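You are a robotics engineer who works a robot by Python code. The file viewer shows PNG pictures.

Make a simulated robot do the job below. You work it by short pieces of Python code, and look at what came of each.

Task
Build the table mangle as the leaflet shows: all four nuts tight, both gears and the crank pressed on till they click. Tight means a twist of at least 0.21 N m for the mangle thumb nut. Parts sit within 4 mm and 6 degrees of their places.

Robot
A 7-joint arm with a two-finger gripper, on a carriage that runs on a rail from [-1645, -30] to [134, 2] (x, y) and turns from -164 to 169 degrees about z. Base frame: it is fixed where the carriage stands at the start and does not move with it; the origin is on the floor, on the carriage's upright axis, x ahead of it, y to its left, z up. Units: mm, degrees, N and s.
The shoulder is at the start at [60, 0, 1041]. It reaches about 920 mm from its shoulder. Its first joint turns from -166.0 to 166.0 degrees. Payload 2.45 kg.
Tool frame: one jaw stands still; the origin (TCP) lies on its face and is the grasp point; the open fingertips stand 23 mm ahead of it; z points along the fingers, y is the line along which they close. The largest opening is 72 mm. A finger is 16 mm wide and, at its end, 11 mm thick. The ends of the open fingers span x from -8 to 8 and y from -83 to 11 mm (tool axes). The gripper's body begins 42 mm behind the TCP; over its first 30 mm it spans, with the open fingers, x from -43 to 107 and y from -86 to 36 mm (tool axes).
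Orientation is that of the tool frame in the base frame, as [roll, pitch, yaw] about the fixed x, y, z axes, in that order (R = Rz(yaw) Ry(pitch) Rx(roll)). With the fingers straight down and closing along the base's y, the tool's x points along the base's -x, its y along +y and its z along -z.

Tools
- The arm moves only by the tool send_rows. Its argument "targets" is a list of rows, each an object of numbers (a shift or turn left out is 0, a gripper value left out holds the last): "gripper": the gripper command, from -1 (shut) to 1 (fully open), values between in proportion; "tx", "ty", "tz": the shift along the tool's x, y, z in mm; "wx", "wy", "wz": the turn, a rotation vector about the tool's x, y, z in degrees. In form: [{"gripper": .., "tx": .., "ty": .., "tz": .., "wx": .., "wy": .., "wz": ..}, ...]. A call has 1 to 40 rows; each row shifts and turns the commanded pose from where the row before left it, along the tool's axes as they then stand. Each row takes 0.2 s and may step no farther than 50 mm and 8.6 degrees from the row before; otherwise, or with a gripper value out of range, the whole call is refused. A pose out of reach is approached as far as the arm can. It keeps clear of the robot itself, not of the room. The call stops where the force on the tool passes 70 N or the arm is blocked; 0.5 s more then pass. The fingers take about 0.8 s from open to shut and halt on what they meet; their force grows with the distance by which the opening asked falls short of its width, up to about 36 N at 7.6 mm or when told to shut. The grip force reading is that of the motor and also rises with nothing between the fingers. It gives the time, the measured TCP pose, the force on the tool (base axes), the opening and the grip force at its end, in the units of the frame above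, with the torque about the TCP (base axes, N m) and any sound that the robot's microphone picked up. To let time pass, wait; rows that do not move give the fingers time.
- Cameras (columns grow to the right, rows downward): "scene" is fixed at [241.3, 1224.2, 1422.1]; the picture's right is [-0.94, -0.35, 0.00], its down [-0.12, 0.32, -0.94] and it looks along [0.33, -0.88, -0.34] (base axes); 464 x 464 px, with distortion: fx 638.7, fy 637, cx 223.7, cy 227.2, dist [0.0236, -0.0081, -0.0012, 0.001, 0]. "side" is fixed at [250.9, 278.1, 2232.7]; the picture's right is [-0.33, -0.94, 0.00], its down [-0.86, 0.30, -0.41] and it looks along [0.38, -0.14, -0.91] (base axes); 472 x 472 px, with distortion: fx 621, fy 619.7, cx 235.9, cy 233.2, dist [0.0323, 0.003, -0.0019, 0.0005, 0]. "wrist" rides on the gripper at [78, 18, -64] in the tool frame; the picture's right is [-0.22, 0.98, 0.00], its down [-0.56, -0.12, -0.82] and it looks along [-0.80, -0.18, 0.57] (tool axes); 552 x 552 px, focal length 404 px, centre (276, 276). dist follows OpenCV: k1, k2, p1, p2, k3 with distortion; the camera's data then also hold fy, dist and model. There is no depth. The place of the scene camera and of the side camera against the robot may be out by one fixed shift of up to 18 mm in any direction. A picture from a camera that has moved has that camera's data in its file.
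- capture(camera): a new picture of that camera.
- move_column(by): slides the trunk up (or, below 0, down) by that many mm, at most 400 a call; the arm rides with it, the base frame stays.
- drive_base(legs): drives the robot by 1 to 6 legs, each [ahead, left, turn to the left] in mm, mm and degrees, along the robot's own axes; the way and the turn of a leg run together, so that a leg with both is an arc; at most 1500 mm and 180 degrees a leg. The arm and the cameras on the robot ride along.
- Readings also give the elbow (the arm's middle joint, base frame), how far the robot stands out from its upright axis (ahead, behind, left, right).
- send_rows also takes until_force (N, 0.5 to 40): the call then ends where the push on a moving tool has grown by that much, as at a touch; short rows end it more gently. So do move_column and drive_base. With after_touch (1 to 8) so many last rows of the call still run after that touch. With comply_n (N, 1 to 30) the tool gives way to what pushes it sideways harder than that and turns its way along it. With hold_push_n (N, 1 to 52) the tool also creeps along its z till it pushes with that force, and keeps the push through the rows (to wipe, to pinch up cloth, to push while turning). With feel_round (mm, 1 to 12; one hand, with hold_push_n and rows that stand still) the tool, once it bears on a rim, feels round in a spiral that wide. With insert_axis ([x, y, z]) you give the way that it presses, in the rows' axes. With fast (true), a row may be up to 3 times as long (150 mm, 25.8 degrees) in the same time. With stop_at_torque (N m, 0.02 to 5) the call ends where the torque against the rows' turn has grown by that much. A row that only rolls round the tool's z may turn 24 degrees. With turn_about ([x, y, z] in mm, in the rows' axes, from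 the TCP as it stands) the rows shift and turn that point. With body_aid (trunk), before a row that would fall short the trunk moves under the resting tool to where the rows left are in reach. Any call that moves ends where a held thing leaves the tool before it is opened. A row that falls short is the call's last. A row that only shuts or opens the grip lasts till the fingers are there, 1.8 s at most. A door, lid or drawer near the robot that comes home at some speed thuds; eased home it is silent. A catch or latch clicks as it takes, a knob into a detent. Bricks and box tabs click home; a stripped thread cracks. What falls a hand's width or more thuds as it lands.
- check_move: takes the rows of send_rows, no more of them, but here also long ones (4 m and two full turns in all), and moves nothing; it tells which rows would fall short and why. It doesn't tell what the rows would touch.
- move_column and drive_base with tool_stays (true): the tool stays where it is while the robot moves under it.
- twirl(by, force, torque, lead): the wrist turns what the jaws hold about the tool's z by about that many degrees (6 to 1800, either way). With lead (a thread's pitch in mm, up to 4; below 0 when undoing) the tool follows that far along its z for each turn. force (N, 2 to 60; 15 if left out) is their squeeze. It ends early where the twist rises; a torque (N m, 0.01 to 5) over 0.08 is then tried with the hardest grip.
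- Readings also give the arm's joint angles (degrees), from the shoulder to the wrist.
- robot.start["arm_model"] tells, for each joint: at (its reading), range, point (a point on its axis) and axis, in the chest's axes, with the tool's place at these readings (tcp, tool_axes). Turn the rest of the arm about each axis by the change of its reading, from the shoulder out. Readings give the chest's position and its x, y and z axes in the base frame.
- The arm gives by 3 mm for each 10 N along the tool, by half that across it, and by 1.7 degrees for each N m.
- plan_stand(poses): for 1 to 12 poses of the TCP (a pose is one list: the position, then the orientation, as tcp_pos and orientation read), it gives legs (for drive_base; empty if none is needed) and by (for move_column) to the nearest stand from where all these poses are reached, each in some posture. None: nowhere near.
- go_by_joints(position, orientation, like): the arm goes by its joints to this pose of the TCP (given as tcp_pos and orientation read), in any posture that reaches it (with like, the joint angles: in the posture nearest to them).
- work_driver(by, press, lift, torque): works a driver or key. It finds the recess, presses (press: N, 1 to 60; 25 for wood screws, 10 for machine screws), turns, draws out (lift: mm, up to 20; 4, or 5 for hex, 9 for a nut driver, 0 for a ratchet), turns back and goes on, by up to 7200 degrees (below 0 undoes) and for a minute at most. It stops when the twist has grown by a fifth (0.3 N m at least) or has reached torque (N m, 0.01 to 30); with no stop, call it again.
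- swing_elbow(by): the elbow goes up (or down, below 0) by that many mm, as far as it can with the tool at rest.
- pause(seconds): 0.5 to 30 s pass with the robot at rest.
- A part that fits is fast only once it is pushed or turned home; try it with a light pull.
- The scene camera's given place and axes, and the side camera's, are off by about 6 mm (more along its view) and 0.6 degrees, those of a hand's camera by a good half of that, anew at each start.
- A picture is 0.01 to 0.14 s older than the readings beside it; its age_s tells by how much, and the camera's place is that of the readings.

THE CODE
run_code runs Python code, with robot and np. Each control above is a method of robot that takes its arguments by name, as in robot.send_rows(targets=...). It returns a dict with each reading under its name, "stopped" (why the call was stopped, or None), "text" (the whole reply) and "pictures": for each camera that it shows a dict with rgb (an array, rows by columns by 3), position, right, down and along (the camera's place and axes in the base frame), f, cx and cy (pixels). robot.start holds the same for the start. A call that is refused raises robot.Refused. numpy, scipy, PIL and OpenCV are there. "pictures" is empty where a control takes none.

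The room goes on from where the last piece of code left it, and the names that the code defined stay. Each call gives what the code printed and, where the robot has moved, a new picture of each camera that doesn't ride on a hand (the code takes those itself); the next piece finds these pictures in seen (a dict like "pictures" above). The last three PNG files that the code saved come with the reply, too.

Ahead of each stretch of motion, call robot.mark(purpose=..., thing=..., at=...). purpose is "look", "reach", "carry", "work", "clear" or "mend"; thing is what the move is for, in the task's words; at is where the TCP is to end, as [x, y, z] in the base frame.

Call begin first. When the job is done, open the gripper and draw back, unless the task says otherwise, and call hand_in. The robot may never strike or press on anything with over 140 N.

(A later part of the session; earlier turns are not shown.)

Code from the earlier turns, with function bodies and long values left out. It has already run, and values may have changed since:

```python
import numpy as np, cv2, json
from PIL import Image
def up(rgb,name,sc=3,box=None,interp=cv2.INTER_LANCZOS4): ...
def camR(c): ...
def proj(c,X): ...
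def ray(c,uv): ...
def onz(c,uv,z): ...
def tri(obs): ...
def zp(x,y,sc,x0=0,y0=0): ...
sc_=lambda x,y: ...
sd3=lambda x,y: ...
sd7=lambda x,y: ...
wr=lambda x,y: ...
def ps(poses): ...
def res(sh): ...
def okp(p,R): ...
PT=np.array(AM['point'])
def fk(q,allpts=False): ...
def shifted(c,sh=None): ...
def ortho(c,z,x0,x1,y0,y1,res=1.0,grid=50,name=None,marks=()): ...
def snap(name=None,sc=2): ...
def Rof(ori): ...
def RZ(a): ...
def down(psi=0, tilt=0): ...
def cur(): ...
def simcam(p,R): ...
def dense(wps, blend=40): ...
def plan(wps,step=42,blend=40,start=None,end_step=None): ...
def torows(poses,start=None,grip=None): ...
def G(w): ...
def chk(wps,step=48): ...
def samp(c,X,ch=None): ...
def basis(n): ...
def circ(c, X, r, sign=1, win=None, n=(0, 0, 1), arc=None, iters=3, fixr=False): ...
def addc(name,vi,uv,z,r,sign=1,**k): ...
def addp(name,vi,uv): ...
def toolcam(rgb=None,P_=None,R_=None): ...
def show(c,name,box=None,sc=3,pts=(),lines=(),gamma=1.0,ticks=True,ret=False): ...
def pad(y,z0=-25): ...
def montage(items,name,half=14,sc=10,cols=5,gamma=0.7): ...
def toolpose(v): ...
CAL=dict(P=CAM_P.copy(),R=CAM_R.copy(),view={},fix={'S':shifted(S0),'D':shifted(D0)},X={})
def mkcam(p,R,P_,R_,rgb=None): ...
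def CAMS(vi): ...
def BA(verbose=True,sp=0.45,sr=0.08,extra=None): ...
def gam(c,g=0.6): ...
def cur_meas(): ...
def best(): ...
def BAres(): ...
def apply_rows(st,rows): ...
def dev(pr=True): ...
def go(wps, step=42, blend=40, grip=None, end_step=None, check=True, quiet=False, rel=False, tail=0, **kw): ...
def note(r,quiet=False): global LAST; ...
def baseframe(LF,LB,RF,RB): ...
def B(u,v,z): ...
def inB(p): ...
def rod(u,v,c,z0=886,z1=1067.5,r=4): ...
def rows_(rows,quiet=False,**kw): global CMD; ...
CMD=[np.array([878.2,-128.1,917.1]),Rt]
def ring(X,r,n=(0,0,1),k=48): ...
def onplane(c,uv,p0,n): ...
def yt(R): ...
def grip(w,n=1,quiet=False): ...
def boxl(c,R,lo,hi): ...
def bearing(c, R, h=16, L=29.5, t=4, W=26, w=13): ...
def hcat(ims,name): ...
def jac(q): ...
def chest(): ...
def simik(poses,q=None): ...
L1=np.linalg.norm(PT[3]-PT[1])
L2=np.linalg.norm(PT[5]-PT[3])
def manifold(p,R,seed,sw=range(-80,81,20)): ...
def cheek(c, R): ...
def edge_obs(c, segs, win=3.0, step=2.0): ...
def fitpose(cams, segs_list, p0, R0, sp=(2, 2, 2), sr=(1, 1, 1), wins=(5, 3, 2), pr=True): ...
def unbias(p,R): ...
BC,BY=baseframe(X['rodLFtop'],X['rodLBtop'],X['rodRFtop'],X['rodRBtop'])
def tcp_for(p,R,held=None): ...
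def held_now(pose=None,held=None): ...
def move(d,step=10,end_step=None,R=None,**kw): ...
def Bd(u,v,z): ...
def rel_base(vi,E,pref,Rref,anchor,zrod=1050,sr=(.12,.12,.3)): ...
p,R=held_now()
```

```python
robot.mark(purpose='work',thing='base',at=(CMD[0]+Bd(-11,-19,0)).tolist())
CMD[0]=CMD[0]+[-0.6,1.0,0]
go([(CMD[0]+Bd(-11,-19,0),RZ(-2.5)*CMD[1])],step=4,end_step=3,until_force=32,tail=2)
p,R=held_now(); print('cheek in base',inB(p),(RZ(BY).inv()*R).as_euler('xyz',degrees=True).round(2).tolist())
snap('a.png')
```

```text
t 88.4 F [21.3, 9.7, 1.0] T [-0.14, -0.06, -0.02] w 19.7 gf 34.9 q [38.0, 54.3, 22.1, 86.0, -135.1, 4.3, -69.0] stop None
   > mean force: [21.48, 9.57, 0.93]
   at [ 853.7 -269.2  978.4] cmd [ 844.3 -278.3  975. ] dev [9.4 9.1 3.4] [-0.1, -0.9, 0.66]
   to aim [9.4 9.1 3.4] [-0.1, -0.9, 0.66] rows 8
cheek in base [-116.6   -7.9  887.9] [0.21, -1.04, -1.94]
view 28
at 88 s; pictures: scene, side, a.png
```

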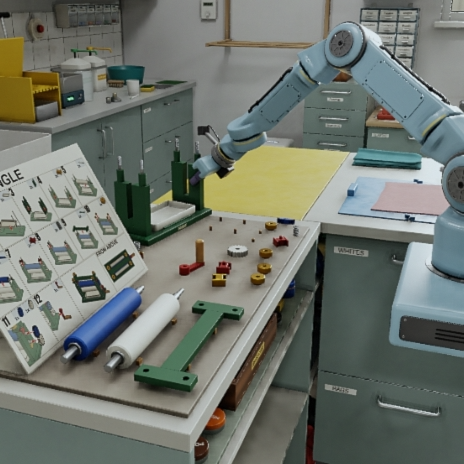

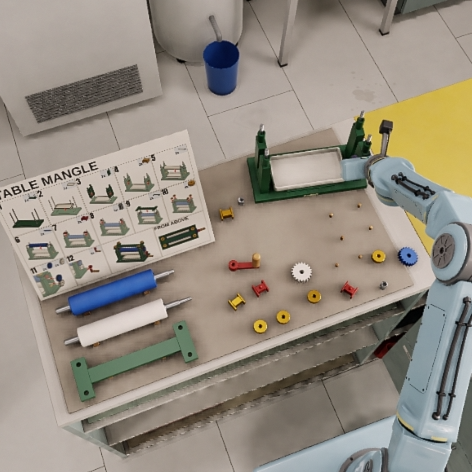

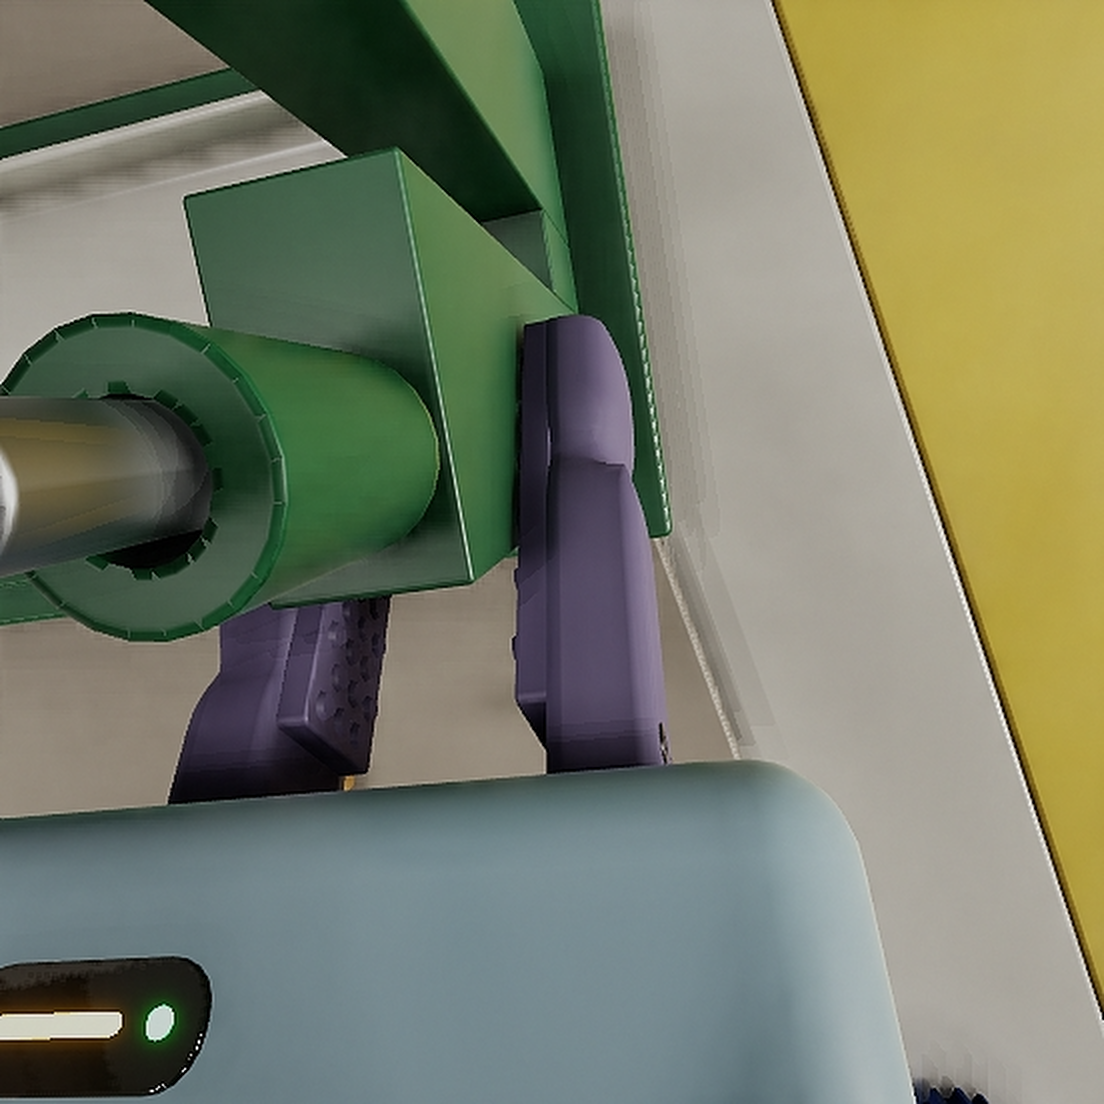

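```python
def fixcam(k): return dict(CAL['fix'][k],rgb=seen['scene' if k=='S' else 'side']['rgb'])
def base_lines(c0=None,yaw=None):
    c0=BC if c0 is None else c0; R=RZ(BY if yaw is None else yaw)
    L=boxl(c0,R,(-61.5,-138,869.5),(61.5,138,887.3))
    for u in(-115,115):
        for v in(-32,32): L.append([c0+R.apply([v,u,1037]),c0+R.apply([v,u,1068.5])])
    return L
E=[[[-58,-138,887],[58,-138,887]],[[61,-136,887],[61,-125,887]],[[-61,-137,887],[-61,-133,887]],[[61,-60,887],[61,-35,887]]]
for vi in (27,28):
    p,R=fitpose(CAMS(vi),E,BC,RZ(BY-(0 if vi==27 else 1.3)),sp=(8,8,.3),sr=(.05,.05,3),wins=(12,6,3,2)); print(vi,p,R.as_euler('xyz',degrees=True),inB(p+R.apply([0,-115,0])),inB(p+R.apply([0,115,0])))
a=show(fixcam('S'),None,(100,120,230,260),7,lines=base_lines(),ret=True,gamma=0.7)
b=show(fixcam('D'),None,(235,95,400,215),6,lines=base_lines(),ret=True,gamma=0.7); hcat([a,b],'a.png')
```

```text
edges [0.0, -1.2, -1.2, 0.1]
  shift [0.75, -1.04, -0.02, 0.0, 0.0, -0.69] sd [0.8, 0.78, 0.3, 0.05, 0.05, 0.13]
27 [ 920.2 -153.5   -0. ] [ 0.   0.  -9.7] [-115.9   -0.5   -0. ] [114.1   2.3  -0. ]
  edges [0.0, None, -0.5, 0.0]
  shift [-1.45, -1.97, -0.04, 0.0, -0.0, -1.21] sd [0.79, 0.78, 0.29, 0.05, 0.05, 0.13]
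28 [ 918.  -154.4   -0. ] [  0.    0.  -11.5] [-117.1   -6.2   -0. ] [112.7   3.9  -0. ]
at 88 s; pictures: a.png
```

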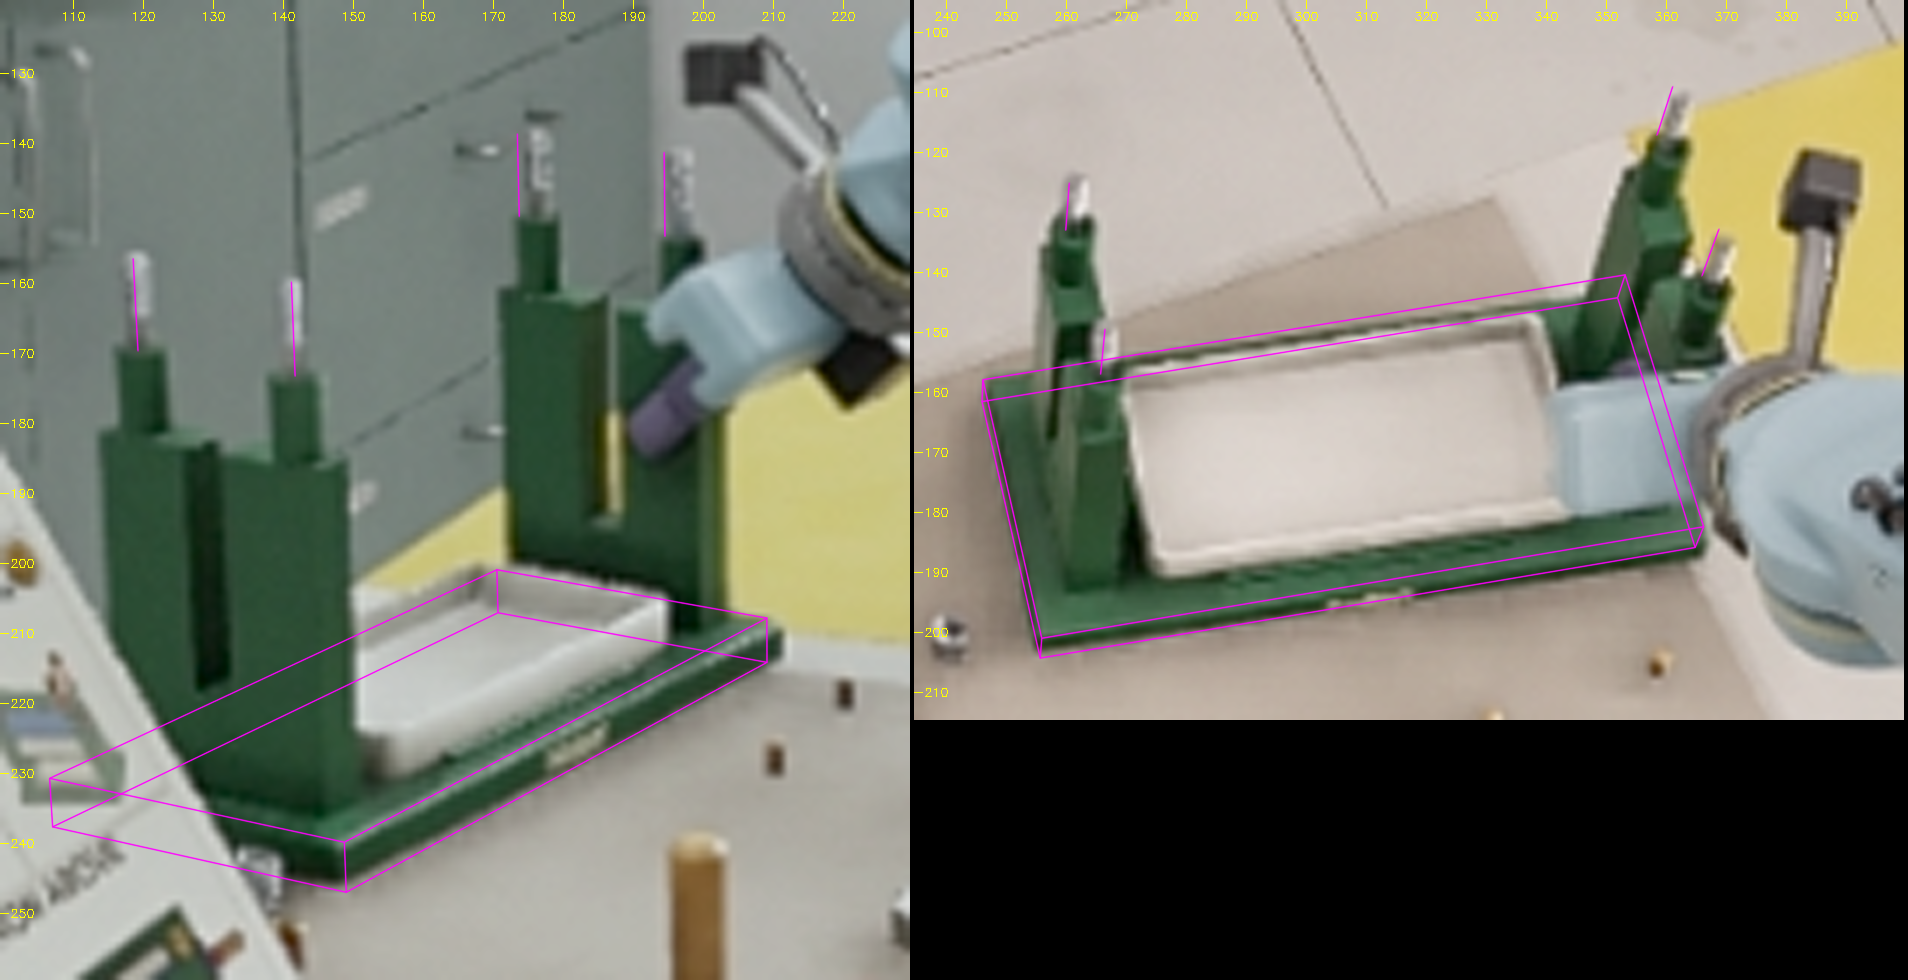

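```python
print(tri([(CAMS(3),wr(717,493)),(CAMS(7),wr(676,667)),(CAMS(8),wr(682,747)),(CAMS('D'),sd7(146,698))]))
def spring_lines(p,h=25,r=6.5): return [ring([p[0],p[1],869.5],r),ring([p[0],p[1],869.5+h],r)]
sp,_=tri([(CAMS(3),wr(717,493)),(CAMS(7),wr(676,667)),(CAMS(8),wr(682,747)),(CAMS('D'),sd7(146,698))])
y2=np.array([873.5,67.5,869.5]); ims=[]
for vi in (3,4,7,9):
    c=CAMS(vi); u=proj(c,(sp+y2)/2)[0]
    ims.append(show(c,None,(u[0]-50,u[1]-35,u[0]+50,u[1]+35),8,lines=spring_lines(sp,sp[2]-869.5)+bearing(y2,RZ(86),h=15),gamma=0.7,ret=True))
Image.fromarray(np.vstack([np.hstack(ims[:2]),np.hstack(ims[2:])])).save('a.png')
ortho(fixcam('D'),884,540,900,-20,260,0.3,grid=20,name='b.png');
```

```text
(array([894. ,  27.4, 891.9]), [0.7, 1.1, 0.2, 0.8])
at 88 s; pictures: a.png, b.png
```

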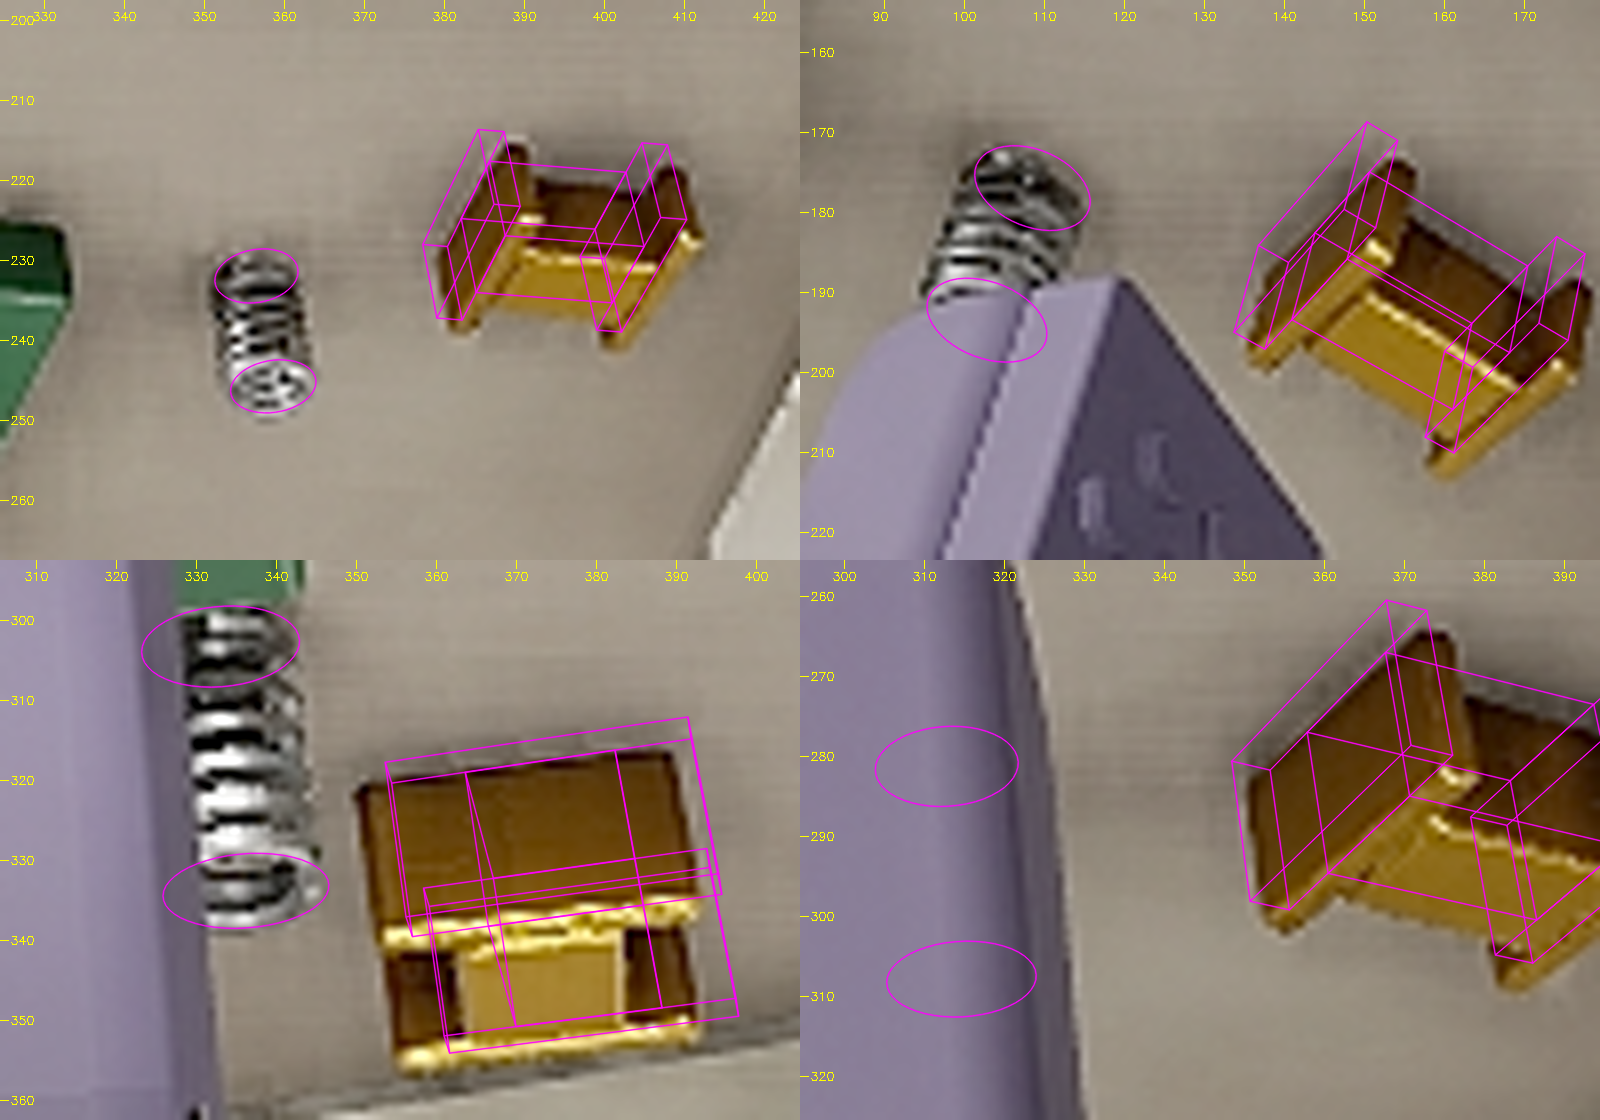

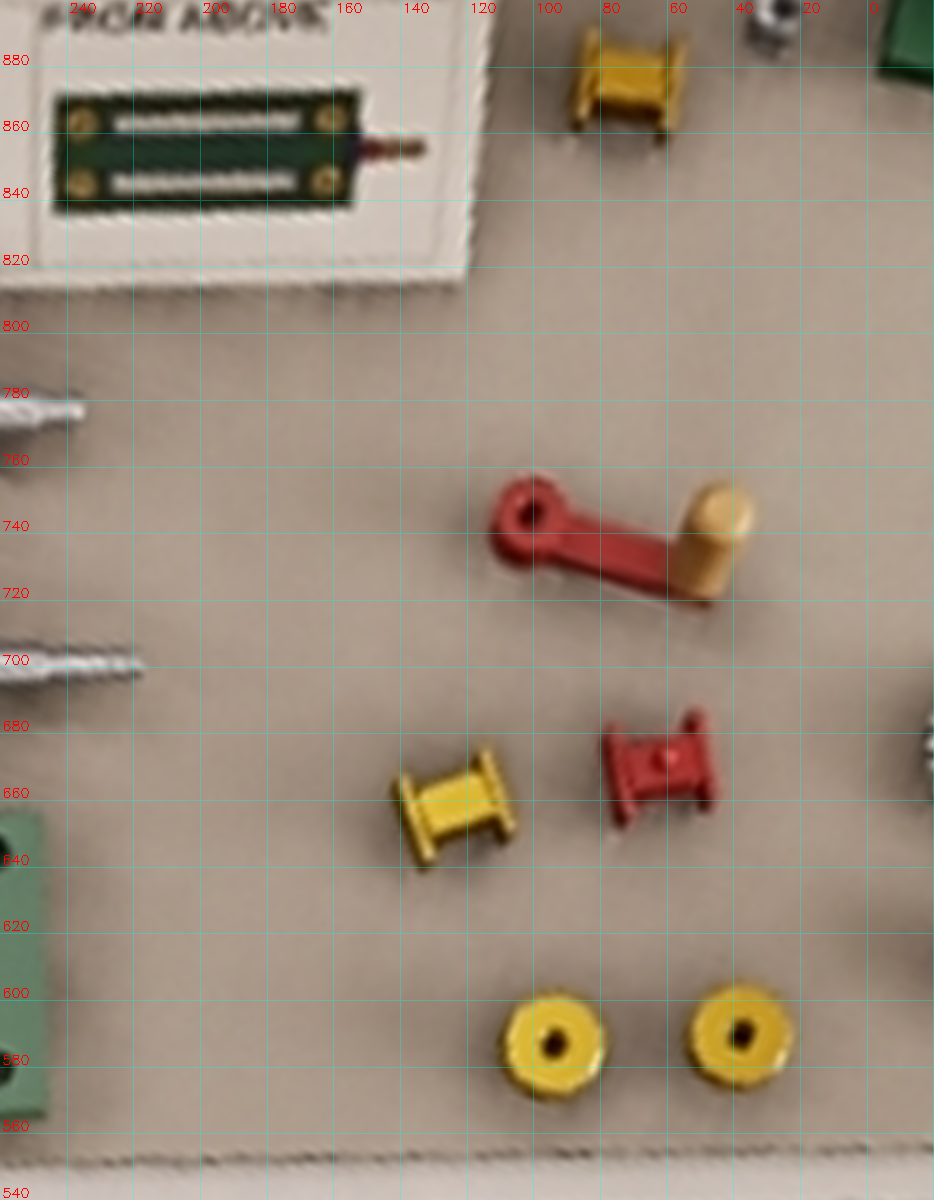

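```python
def sd_box(Q,lo,hi):
    lo=np.array(lo,float);hi=np.array(hi,float); d=np.abs(Q-(lo+hi)/2)-(hi-lo)/2
    return np.linalg.norm(np.maximum(d,0),axis=1)+np.minimum(d.max(1),0)
def sd_cyl(Q,r,z0,z1):
    d=np.stack([np.hypot(Q[:,0],Q[:,1])-r,np.abs(Q[:,2]-(z0+z1)/2)-(z1-z0)/2],1)
    return np.linalg.norm(np.maximum(d,0),axis=1)+np.minimum(d.max(1),0)
def sd_cap(Q,a,b,r):
    a=np.array(a,float);b=np.array(b,float); t=np.clip((Q-a)@(b-a)/max((b-a)@(b-a),1e-9),0,1); return np.linalg.norm(Q-a-t[:,None]*(b-a),axis=1)-r
def hand_sd(Q,w):
    return dict(fix=sd_box(Q,(-8,0,-42),(8,13,23)),mov=sd_box(Q,(-8,-w-13,-42),(8,-w,23)),body=sd_box(Q,(-24,-86,-82),(24,36,-42)),black=sd_box(Q,(-43,-25,-82),(-22,25,-45)),
      flange=sd_cyl(Q,40,-112,-82),wrist=np.minimum(sd_cyl(Q,48,-160,-112),sd_cap(Q,(0,0,-181.6),(0,0,-181.6),62)),stalk=sd_cap(Q,(36,8,-100),(85,19,-78),9),cam=sd_cap(Q,(88,20,-72),(88,20,-72),22))
def boxpts(c,R,lo,hi,h=5):
    g=[np.linspace(a,b,max(2,int((b-a)/h)+1)) for a,b in zip(lo,hi)]; Q=np.stack(np.meshgrid(*g,indexing='ij'),-1).reshape(-1,3)
    m=np.any((np.abs(Q-lo)<1e-6)|(np.abs(Q-hi)<1e-6),1); return np.array(c)+R.apply(Q[m])
def cylpts(a,b,r,h=5):
    a=np.array(a,float);b=np.array(b,float); n=max(2,int(np.linalg.norm(b-a)/h)+1)
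    return np.vstack([ring(a+t*(b-a),r,b-a,k=max(8,int(6.3*r/h))) for t in np.linspace(0,1,n)]+[a,b])
def mangle_pts(stage=3,c0=None,yaw=None):
    c0=BC if c0 is None else np.array(c0,float); R=RZ(BY if yaw is None else yaw); T=lambda u,v,z:c0+R.apply([v,u,z]); E={}
    E['base']=boxpts(c0,R,(-61.5,-138,869.5),(61.5,138,887.3),8)
    E['tray']=np.vstack([boxpts(c0,R,(v-1.5,-90,887),(v+1.5,90,907),6) for v in(-43.5,43.5)]+[boxpts(c0,R,(-45,u-1.5,887),(45,u+1.5,907),6) for u in(-88.5,88.5)])
    for nm,u in(('L',115),('R',-115)):
        E['cheek'+nm]=np.vstack([boxpts(c0,R,(-45,u-10,887),(-7.2,u+10,1009.3)),boxpts(c0,R,(7.2,u-10,887),(45,u+10,1009.3))]+[cylpts(T(u,v,1009),T(u,v,1037.3),9) for v in(-32,32)])
        E['rod'+nm]=np.vstack([cylpts(T(u,v,1037),T(u,v,1068.5),4,3) for v in(-32,32)])
    if stage>=5: E['rollW']=np.vstack([cylpts(T(-97,0,944),T(97,0,944),22.5),cylpts(T(-175,0,944),T(128,0,944),6)])
    if stage>=6: E['rollB']=np.vstack([cylpts(T(-97,0,989),T(97,0,989),22.5),cylpts(T(-150,0,989),T(128,0,989),6)])
    if stage>=9: E['bridge']=np.vstack([boxpts(c0,R,(-17,-100,1037),(17,100,1052))]+[boxpts(c0,R,(-46,u-15,1037),(46,u+15,1052)) for u in(-115,115)])
    return E
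def leaflet_pts():
    a=np.array([818,118.5,869.5]); Rl=RZ(1.1); L=[]
    for y in np.arange(0,420,12):
        for t in np.linspace(0,1,40): L.append(a+Rl.apply([152*t,y,264*t]))
    for t in np.linspace(0,1,30):
        for x in np.linspace(152*t,165,max(2,int((165-152*t)/8))): L.append(a+Rl.apply([x,0,264*t]))
    return np.array(L)
LEAF=leaflet_pts()
def clear(p,R,w,E,n=4,elbow_sw=None,skip=()):
    out=[]
    for k,Q in E.items():
        Qt=R.inv().apply(Q-np.array(p))
        for part,d in hand_sd(Qt,w).items():
            if (part,k) not in skip and part not in skip: out.append((round(float(d.min())),part,k))
        if elbow_sw is not None:
            S_=chest()[0]+chest()[1]@PT[1]; wv=np.array(p)-181.6*R.apply([0,0,1]); d=np.linalg.norm(wv-S_); nn=(wv-S_)/d
            a=(d*d+L1*L1-L2*L2)/(2*d); h=np.sqrt(max(L1*L1-a*a,0)); upv=np.array([0,0,1.])-nn*nn[2]; upv/=np.linalg.norm(upv)
            el=S_+a*nn+h*(np.cos(np.radians(elbow_sw))*upv+np.sin(np.radians(elbow_sw))*np.cross(nn,upv))
            out.append((round(float(sd_cap(Q,wv,el,45).min())),'forearm',k))
    return sorted(out)[:n]
def reach(p,R): return round(float(np.linalg.norm(np.array(p)-181.6*R.apply([0,0,1])-chest()[0]-chest()[1]@PT[1])))
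BC,BY=np.array([918.,-154.4,0]),-11.0
ENV=dict(mangle_pts(3),leaf=LEAF)
SP2=np.array([894.5,27,882])
for psi,t in ((70,8),(70,12),(50,8),(90,8),(60,0),(0,0),(0,-15),(-20,-20),(20,-20)):
    R=down(psi,t); p=SP2+R.apply([0,6+3,-15]); print(psi,t,reach(p,R),clear(p,R,24,ENV,elbow_sw=35))
Y2=np.array([876.5,71,877])
for psi,t in ((-5,0),(-5,-10),(-5,-20),(175,0),(175,15)):
    R=down(psi,t); p=Y2+R.apply([0,15+3,-19]); print('y2',psi,t,reach(p,R),clear(p,R,42,ENV,elbow_sw=35))
```

```text
70 8 708 [(12, 'wrist', 'leaf'), (21, 'body', 'cheekL'), (23, 'mov', 'base'), (23, 'wrist', 'cheekL')]
70 12 714 [(-1, 'wrist', 'leaf'), (16, 'forearm', 'leaf'), (22, 'mov', 'base'), (23, 'black', 'leaf')]
50 8 718 [(2, 'body', 'cheekL'), (10, 'wrist', 'leaf'), (14, 'mov', 'base'), (22, 'wrist', 'cheekL')]
90 8 698 [(7, 'cam', 'cheekL'), (17, 'stalk', 'cheekL'), (18, 'wrist', 'leaf'), (22, 'wrist', 'cheekL')]
60 0 698 [(1, 'body', 'cheekL'), (5, 'wrist', 'rodL'), (8, 'wrist', 'cheekL'), (16, 'flange', 'cheekL')]
0 0 706 [(-19, 'body', 'cheekL'), (7, 'mov', 'base'), (8, 'wrist', 'rodL'), (11, 'wrist', 'cheekL')]
0 -15 655 [(-7, 'body', 'cheekL'), (6, 'mov', 'base'), (22, 'mov', 'cheekL'), (22, 'wrist', 'cheekL')]
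-20 -20 648 [(6, 'mov', 'base'), (17, 'body', 'cheekL'), (22, 'mov', 'cheekL'), (30, 'black', 'cheekL')]
20 -20 640 [(-17, 'body', 'cheekL'), (6, 'mov', 'base'), (17, 'wrist', 'cheekL'), (20, 'mov', 'cheekL')]
y2 -5 0 694 [(-8, 'flange', 'leaf'), (-8, 'wrist', 'leaf'), (-7, 'body', 'leaf'), (8, 'black', 'leaf')]
y2 -5 -10 660 [(-7, 'body', 'leaf'), (-2, 'flange', 'leaf'), (6, 'wrist', 'leaf'), (7, 'black', 'leaf')]
y2 -5 -20 628 [(-7, 'body', 'leaf'), (5, 'black', 'leaf'), (9, 'flange', 'leaf'), (15, 'fix', 'leaf')]
y2 175 0 687 [(-17, 'body', 'leaf'), (11, 'mov', 'leaf'), (22, 'wrist', 'leaf'), (27, 'flange', 'leaf')]
y2 175 15 637 [(-15, 'body', 'leaf'), (9, 'mov', 'leaf'), (31, 'flange', 'leaf'), (35, 'cam', 'cheekL')]
at 88 s; pictures: none, as the robot has not moved
```

```python
def pathclear(wps,w,E,blend=40,start=None,sw=35,skip=(),n=4):
    at,L=dense([start or tuple(CMD)]+list(wps),blend); res={}
    for t in np.linspace(0,L,max(6,int(L/14))):
        p,R=at(t)
        for d,part,k in clear(p,R,w,E,n=6,elbow_sw=sw,skip=skip):
            if (part,k) not in res or d<res[(part,k)][0]: res[(part,k)]=(d,round(t/L,2))
    print('   clear',sorted([(v[0],k,v[1]) for k,v in res.items()])[:n],'reach',max(reach(*at(t)) for t in np.linspace(0,L,20)))
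    return min(v[0] for v in res.values())
robot.mark(purpose='clear',thing='cheek',at=(best()[0]+CMD[1].apply([0,0,-70])).tolist())
p,R=best()
go([(CMD[0]+(p-CMD[0])*[0.85,0.75,0.5],R)],step=6)
grip(36)
Rs=down(70,6); gs=SP2+Rs.apply([0,6+3,-15]); Rn=CMD[1]
W=[(CMD[0]+Rn.apply([0,1.5,-8]),Rn),(CMD[0]+Rn.apply([0,3,-75]),Rn),((745,-130,1040),down(125,12)),((790,10,1000),down(80,4)),(gs+Rs.apply([0,0,-70]),Rs),(gs+Rs.apply([0,0,-38]),Rs)]
bl=[3,25,50,40,14]
d=pathclear(W,36,ENV,bl,skip=(('fix','cheekR'),('mov','cheekR')),n=8)
```

```text
t 89.2 F [2.3, 1.6, -3.3] T [-0.06, -0.25, 0.04] w 19.7 gf 35.8 q [37.6, 54.4, 21.7, 85.7, -134.9, 4.1, -69.0] stop None
   at [ 853.7 -269.1  978.4] cmd [ 852.3 -271.5  976.7] dev [1.4 2.3 1.7] [0.0, 0.01, 0.1]
   to aim [1.4 2.3 1.7] [0.0, 0.01, 0.1] rows 3
t 91.1 F [-0.5, 0.4, 0.1] T [-0.03, 0.03, 0.02] w 35.4 gf 0.0 q [38.3, 54.6, 22.7, 86.0, -135.5, 4.8, -69.4] stop None
   > mean force: [0.21, -0.14, -0.49]
   at [ 851.7 -269.3  977.6] cmd [ 852.3 -271.5  976.7] dev [-0.6  2.1  1. ] [-0.03, -0.14, 0.19]
   clear [(7, ('body', 'cheekL'), np.float64(0.88)), (12, ('body', 'rodL'), np.float64(0.88)), (14, ('cam', 'rodR'), np.float64(0.0)), (15, ('body', 'cheekR'), np.float64(0.0)), (24, ('body', 'rodR'), np.float64(0.0)), (26, ('wrist', 'leaf'), np.float64(1.0)), (27, ('stalk', 'rodR'), np.float64(0.0)), (28, ('mov', 'cheekL'), np.float64(0.89))] reach 710
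at 91 s; pictures: scene, side
```

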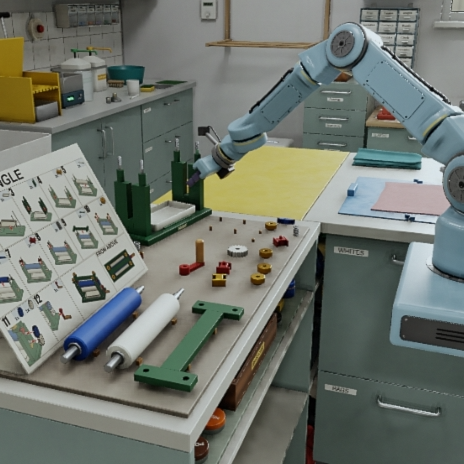

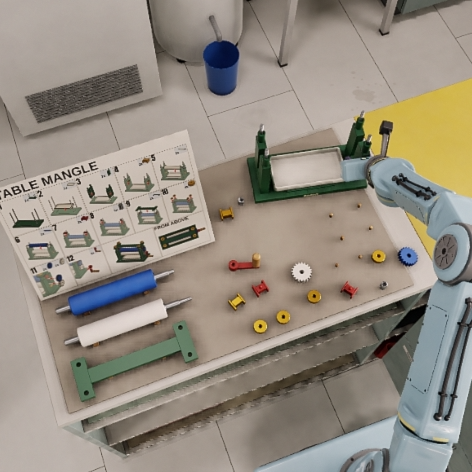

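```python
Rs=down(77,6); gs=SP2+Rs.apply([0,6+3,-15])
W=[(CMD[0]+Rn.apply([0,1.5,-8]),Rn),(CMD[0]+Rn.apply([0,3,-75]),Rn),((740,-110,1040),down(125,12)),((780,40,1000),down(88,4)),(gs+Rs.apply([0,0,-68]),down(80,6)),(gs+Rs.apply([0,0,-36]),Rs)]
d=pathclear(W,36,ENV,bl,skip=(('fix','cheekR'),('mov','cheekR')),n=8)
if d>=12:
    robot.mark(purpose='reach',thing='spring',at=gs.tolist())
    go(W,blend=bl); snap('a.png')
```

```text
clear [(14, ('cam', 'rodR'), np.float64(0.0)), (15, ('body', 'cheekR'), np.float64(0.0)), (23, ('cam', 'cheekL'), np.float64(1.0)), (24, ('body', 'rodR'), np.float64(0.0)), (27, ('stalk', 'rodR'), np.float64(0.0)), (28, ('flange', 'cheekL'), np.float64(1.0)), (28, ('wrist', 'leaf'), np.float64(1.0)), (29, ('wrist', 'cheekL'), np.float64(1.0))] reach 706
t 95.5 F [-0.7, 0.3, -0.2] T [-0.02, 0.02, -0.01] w 35.4 gf 0.0 q [-18.5, 74.9, -46.6, 45.2, -113.9, -87.2, 116.1] stop None
   at [886.5  32.6 934.9] cmd [886.9  34.2 932.7] dev [-0.4 -1.6  2.1] [-0.12, 0.06, 0.1]
   to aim [-0.4 -1.6  2.1] [-0.12, 0.06, 0.1] rows 20
view 29
at 96 s; pictures: scene, side, a.png
```

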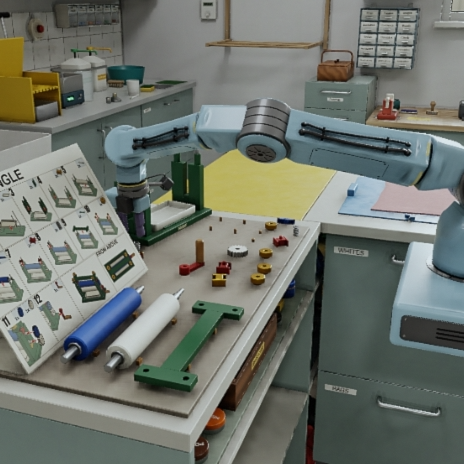

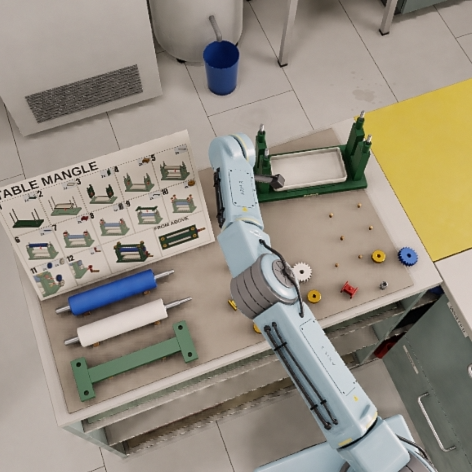

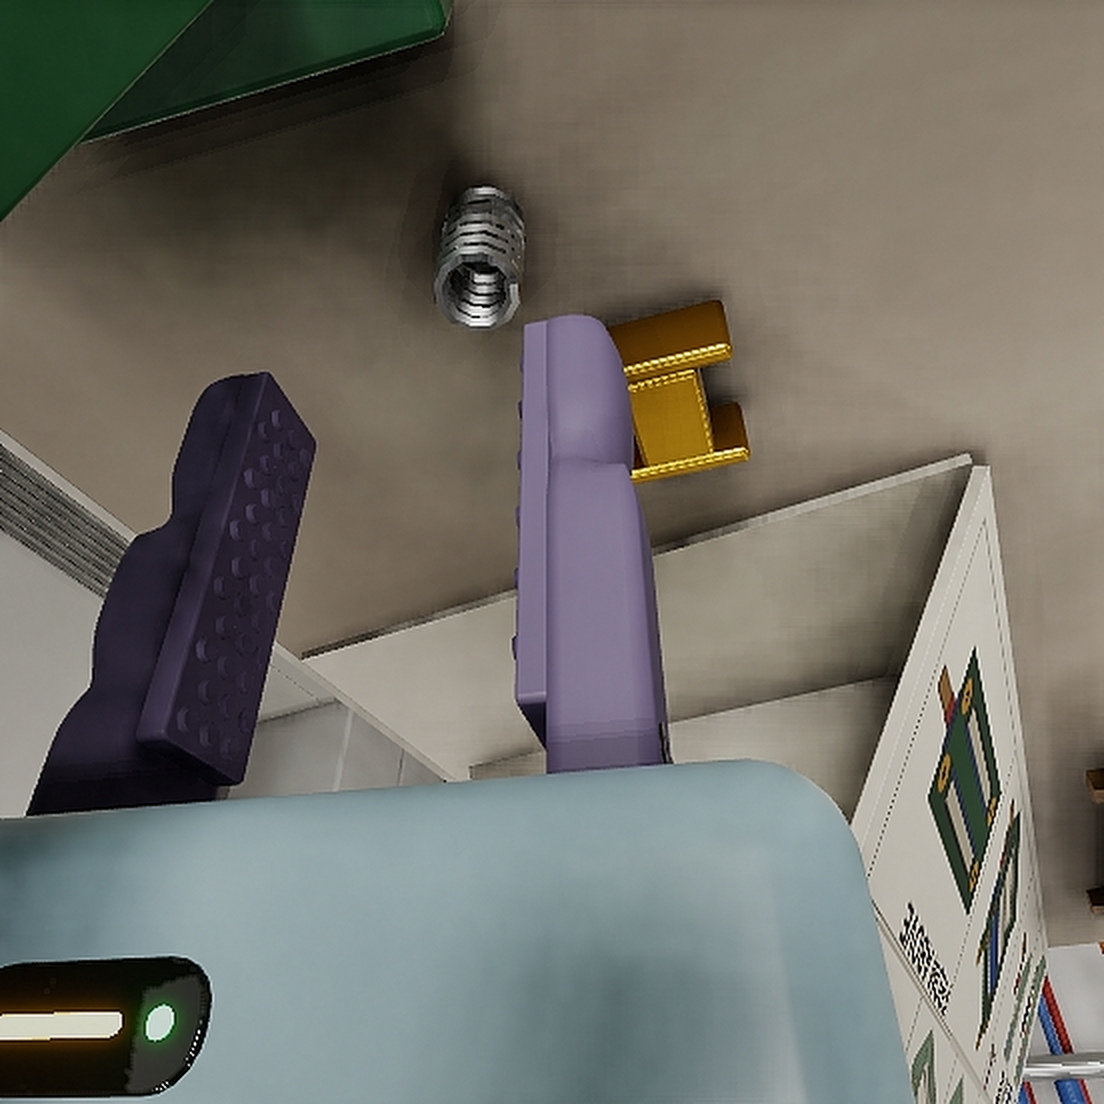

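```python
c=CAMS(29); addp('leaffr',29,wr(984,516)); 
print(tri([(CAMS(3),wr(717,493)),(CAMS(7),wr(672,668)),(c,wr(479,290))]))
for z in (891,893): print(circ(c,onz(c,wr(479,290),z),6,0,win=1.2))
print('spring foot',onz(c,wr(484,186),869.5))
for uv in [(968,454),(660,549),(305,654),(989,467)]: print('leaflet foot',onz(c,wr(*uv),869.5))
print('base corner',onz(c,wr(445,35),887.3),onz(c,wr(80,142),887.3))
show(c,'a.png',(200,70,290,180),9,lines=spring_lines([894.5,27],22.5,6),gamma=0.7)
```

```text
(array([894.2,  26.6, 892.2]), [0.4, 0.1, 0.3])
(array([894.6,  26.5, 891. ]), np.float64(5.159623801401863), 0.2627263752766522)
(array([893.6,  26.2, 893. ]), np.float64(5.705306201019399), 0.5596392486135819)
spring foot [892.1  20.6 869.5]
leaflet foot [822.7 119.2 869.5]
leaflet foot [896.4 121.6 869.5]
leaflet foot [1011.7  123.4  869.5]
leaflet foot [818.7 125.4 869.5]
base corner [882.   -5.4 887.3] [936.6 -16.  887.3]
at 96 s; pictures: a.png
```

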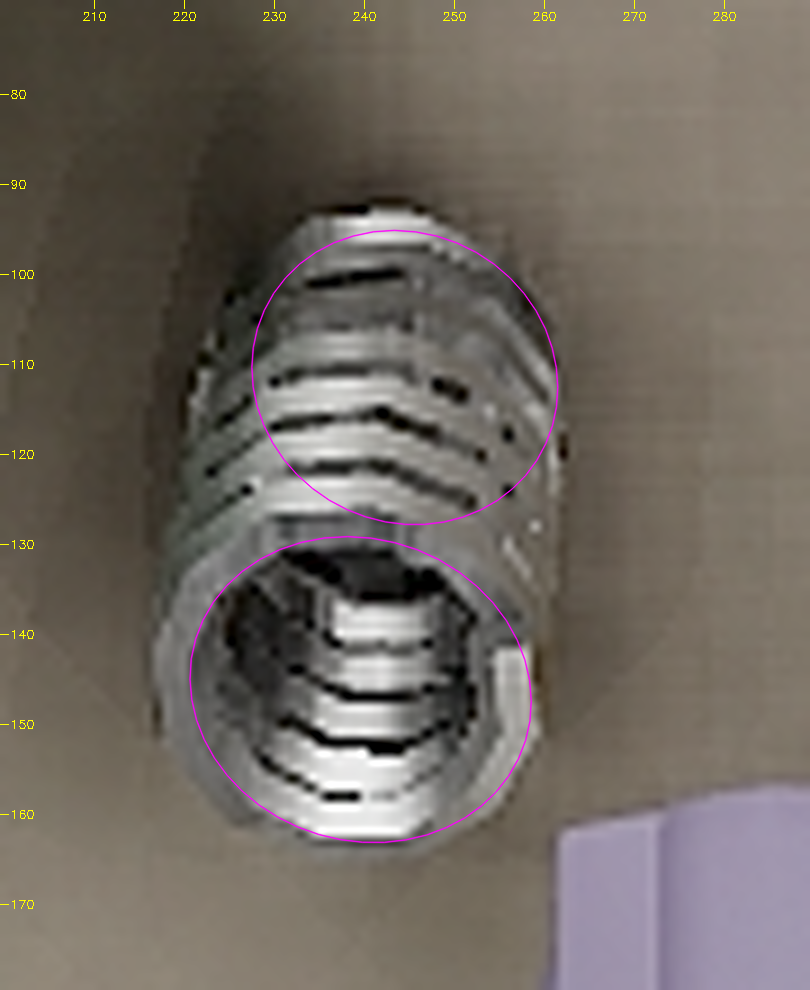

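```python
SP2=np.array([894.8,26.7,881]); gs=SP2+Rs.apply([0,6.75+2.3,-16])
go([(gs,Rs)],step=14,rel=True,grip=G(26))
grip(8); snap('a.png')
p,R=best(); print('spring in tool',R.inv().apply(SP2-p))
```

```text
t 96.8 F [0.4, 0.0, -0.5] T [0.0, 0.03, -0.02] w 25.6 gf 0.0 q [-18.2, 78.4, -46.6, 44.6, -113.4, -83.9, 114.6] stop None
   at [886.6  29.7 895.7] cmd [886.8  32.  894.8] dev [-0.2 -2.4  0.9] [-0.25, 0.14, 0.25]
   to aim [ 0.2 -0.7 -1.2] [-0.12, 0.07, 0.15] rows 4
t 97.5 F [0.2, 0.5, 0.1] T [-0.01, 0.02, 0.0] w 13.1 gf 23.4 q [-18.2, 78.4, -46.6, 44.7, -113.4, -83.8, 114.6] stop None
   > mean force: [-0.06, -0.43, 0.11]
   at [886.5  29.5 895.7] cmd [886.8  32.  894.8] dev [-0.3 -2.5  0.9] [-0.24, 0.14, 0.25]
view 30
spring in tool [-0.7 -8.8 14.7]
at 98 s; pictures: scene, side, a.png
```

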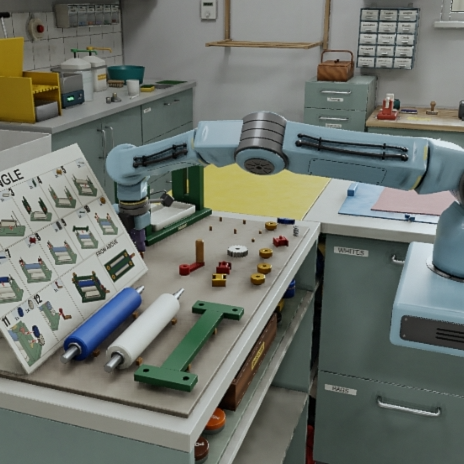

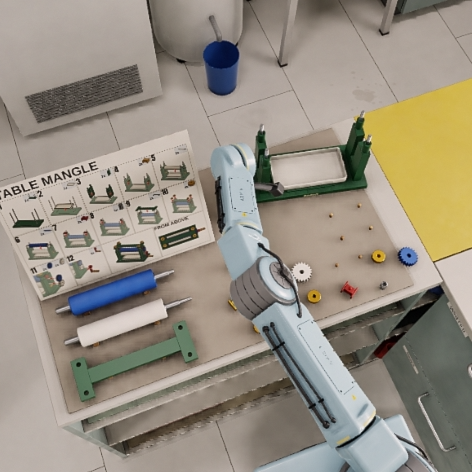

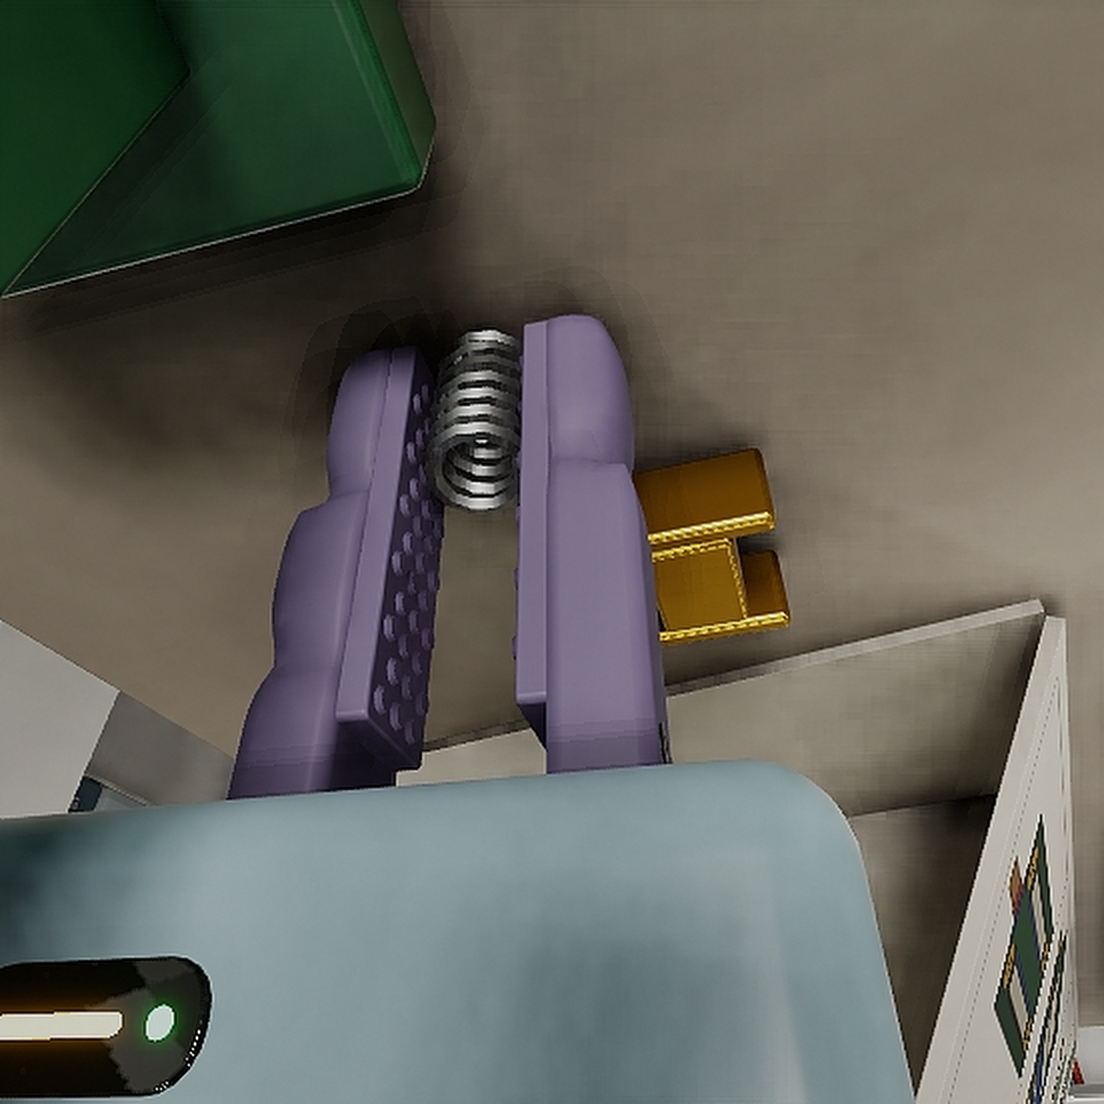

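```python
CMD[0]=CMD[0]+[-0.3,-1.5,0.6]
pl=np.array([722,175,881])+Rs.apply([0.7,6.6,-14.7])
W=[(CMD[0]+[-3,3,55],Rs),((780,70,975),Rs),(pl+[0,0,60],Rs),(pl+[0,0,7],Rs)]
if pathclear(W,13,ENV,[20,40,25])>10:
    robot.mark(purpose='carry',thing='spring',at=pl.tolist())
    go(W,blend=[20,40,25])
    go([(pl+[0,0,-5],Rs)],step=3,end_step=2,until_force=2.5)
    snap('a.png')
```

```text
clear [(18, ('wrist', 'cheekL'), np.float64(0.0)), (20, ('wrist', 'leaf'), np.float64(0.0)), (20, ('wrist', 'rodL'), np.float64(0.0)), (23, ('cam', 'cheekL'), np.float64(0.0))] reach 706
t 100.1 F [-0.5, 0.6, -0.5] T [0.02, 0.04, -0.03] w 13.1 gf 22.5 q [-49.0, 63.5, -48.4, 91.1, -114.1, -61.3, 103.4] stop None
   at [716.7 181.1 900.3] cmd [715.8 177.3 902.7] dev [ 1.   3.8 -2.4] [-0.11, 0.12, 0.05]
   to aim [ 1.   3.8 -2.4] [-0.11, 0.12, 0.05] rows 11
t 101.7 F [-0.1, 0.4, -0.7] T [0.03, -0.01, 0.0] w 13.1 gf 22.4 q [-48.8, 64.1, -48.1, 91.2, -113.8, -60.6, 102.8] stop stopped in row 5: the force on the tool changed by as much as was asked; the commanded pose now lies on the row's line, as far along as the tool got
   > stopped in row 5: the force on the tool changed by as much as was asked; the commanded pose now lies on the row's line, as far along as the tool got
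   at [716.6 179.5 895.4] cmd [715.8 177.3 895.4] dev [0.9 2.2 0. ] [-0.2, 0.07, 0.11]
   to aim [0.9 2.2 4.7] [-0.2, 0.07, 0.11] rows 5
view 31
at 102 s; pictures: scene, side, a.png
```

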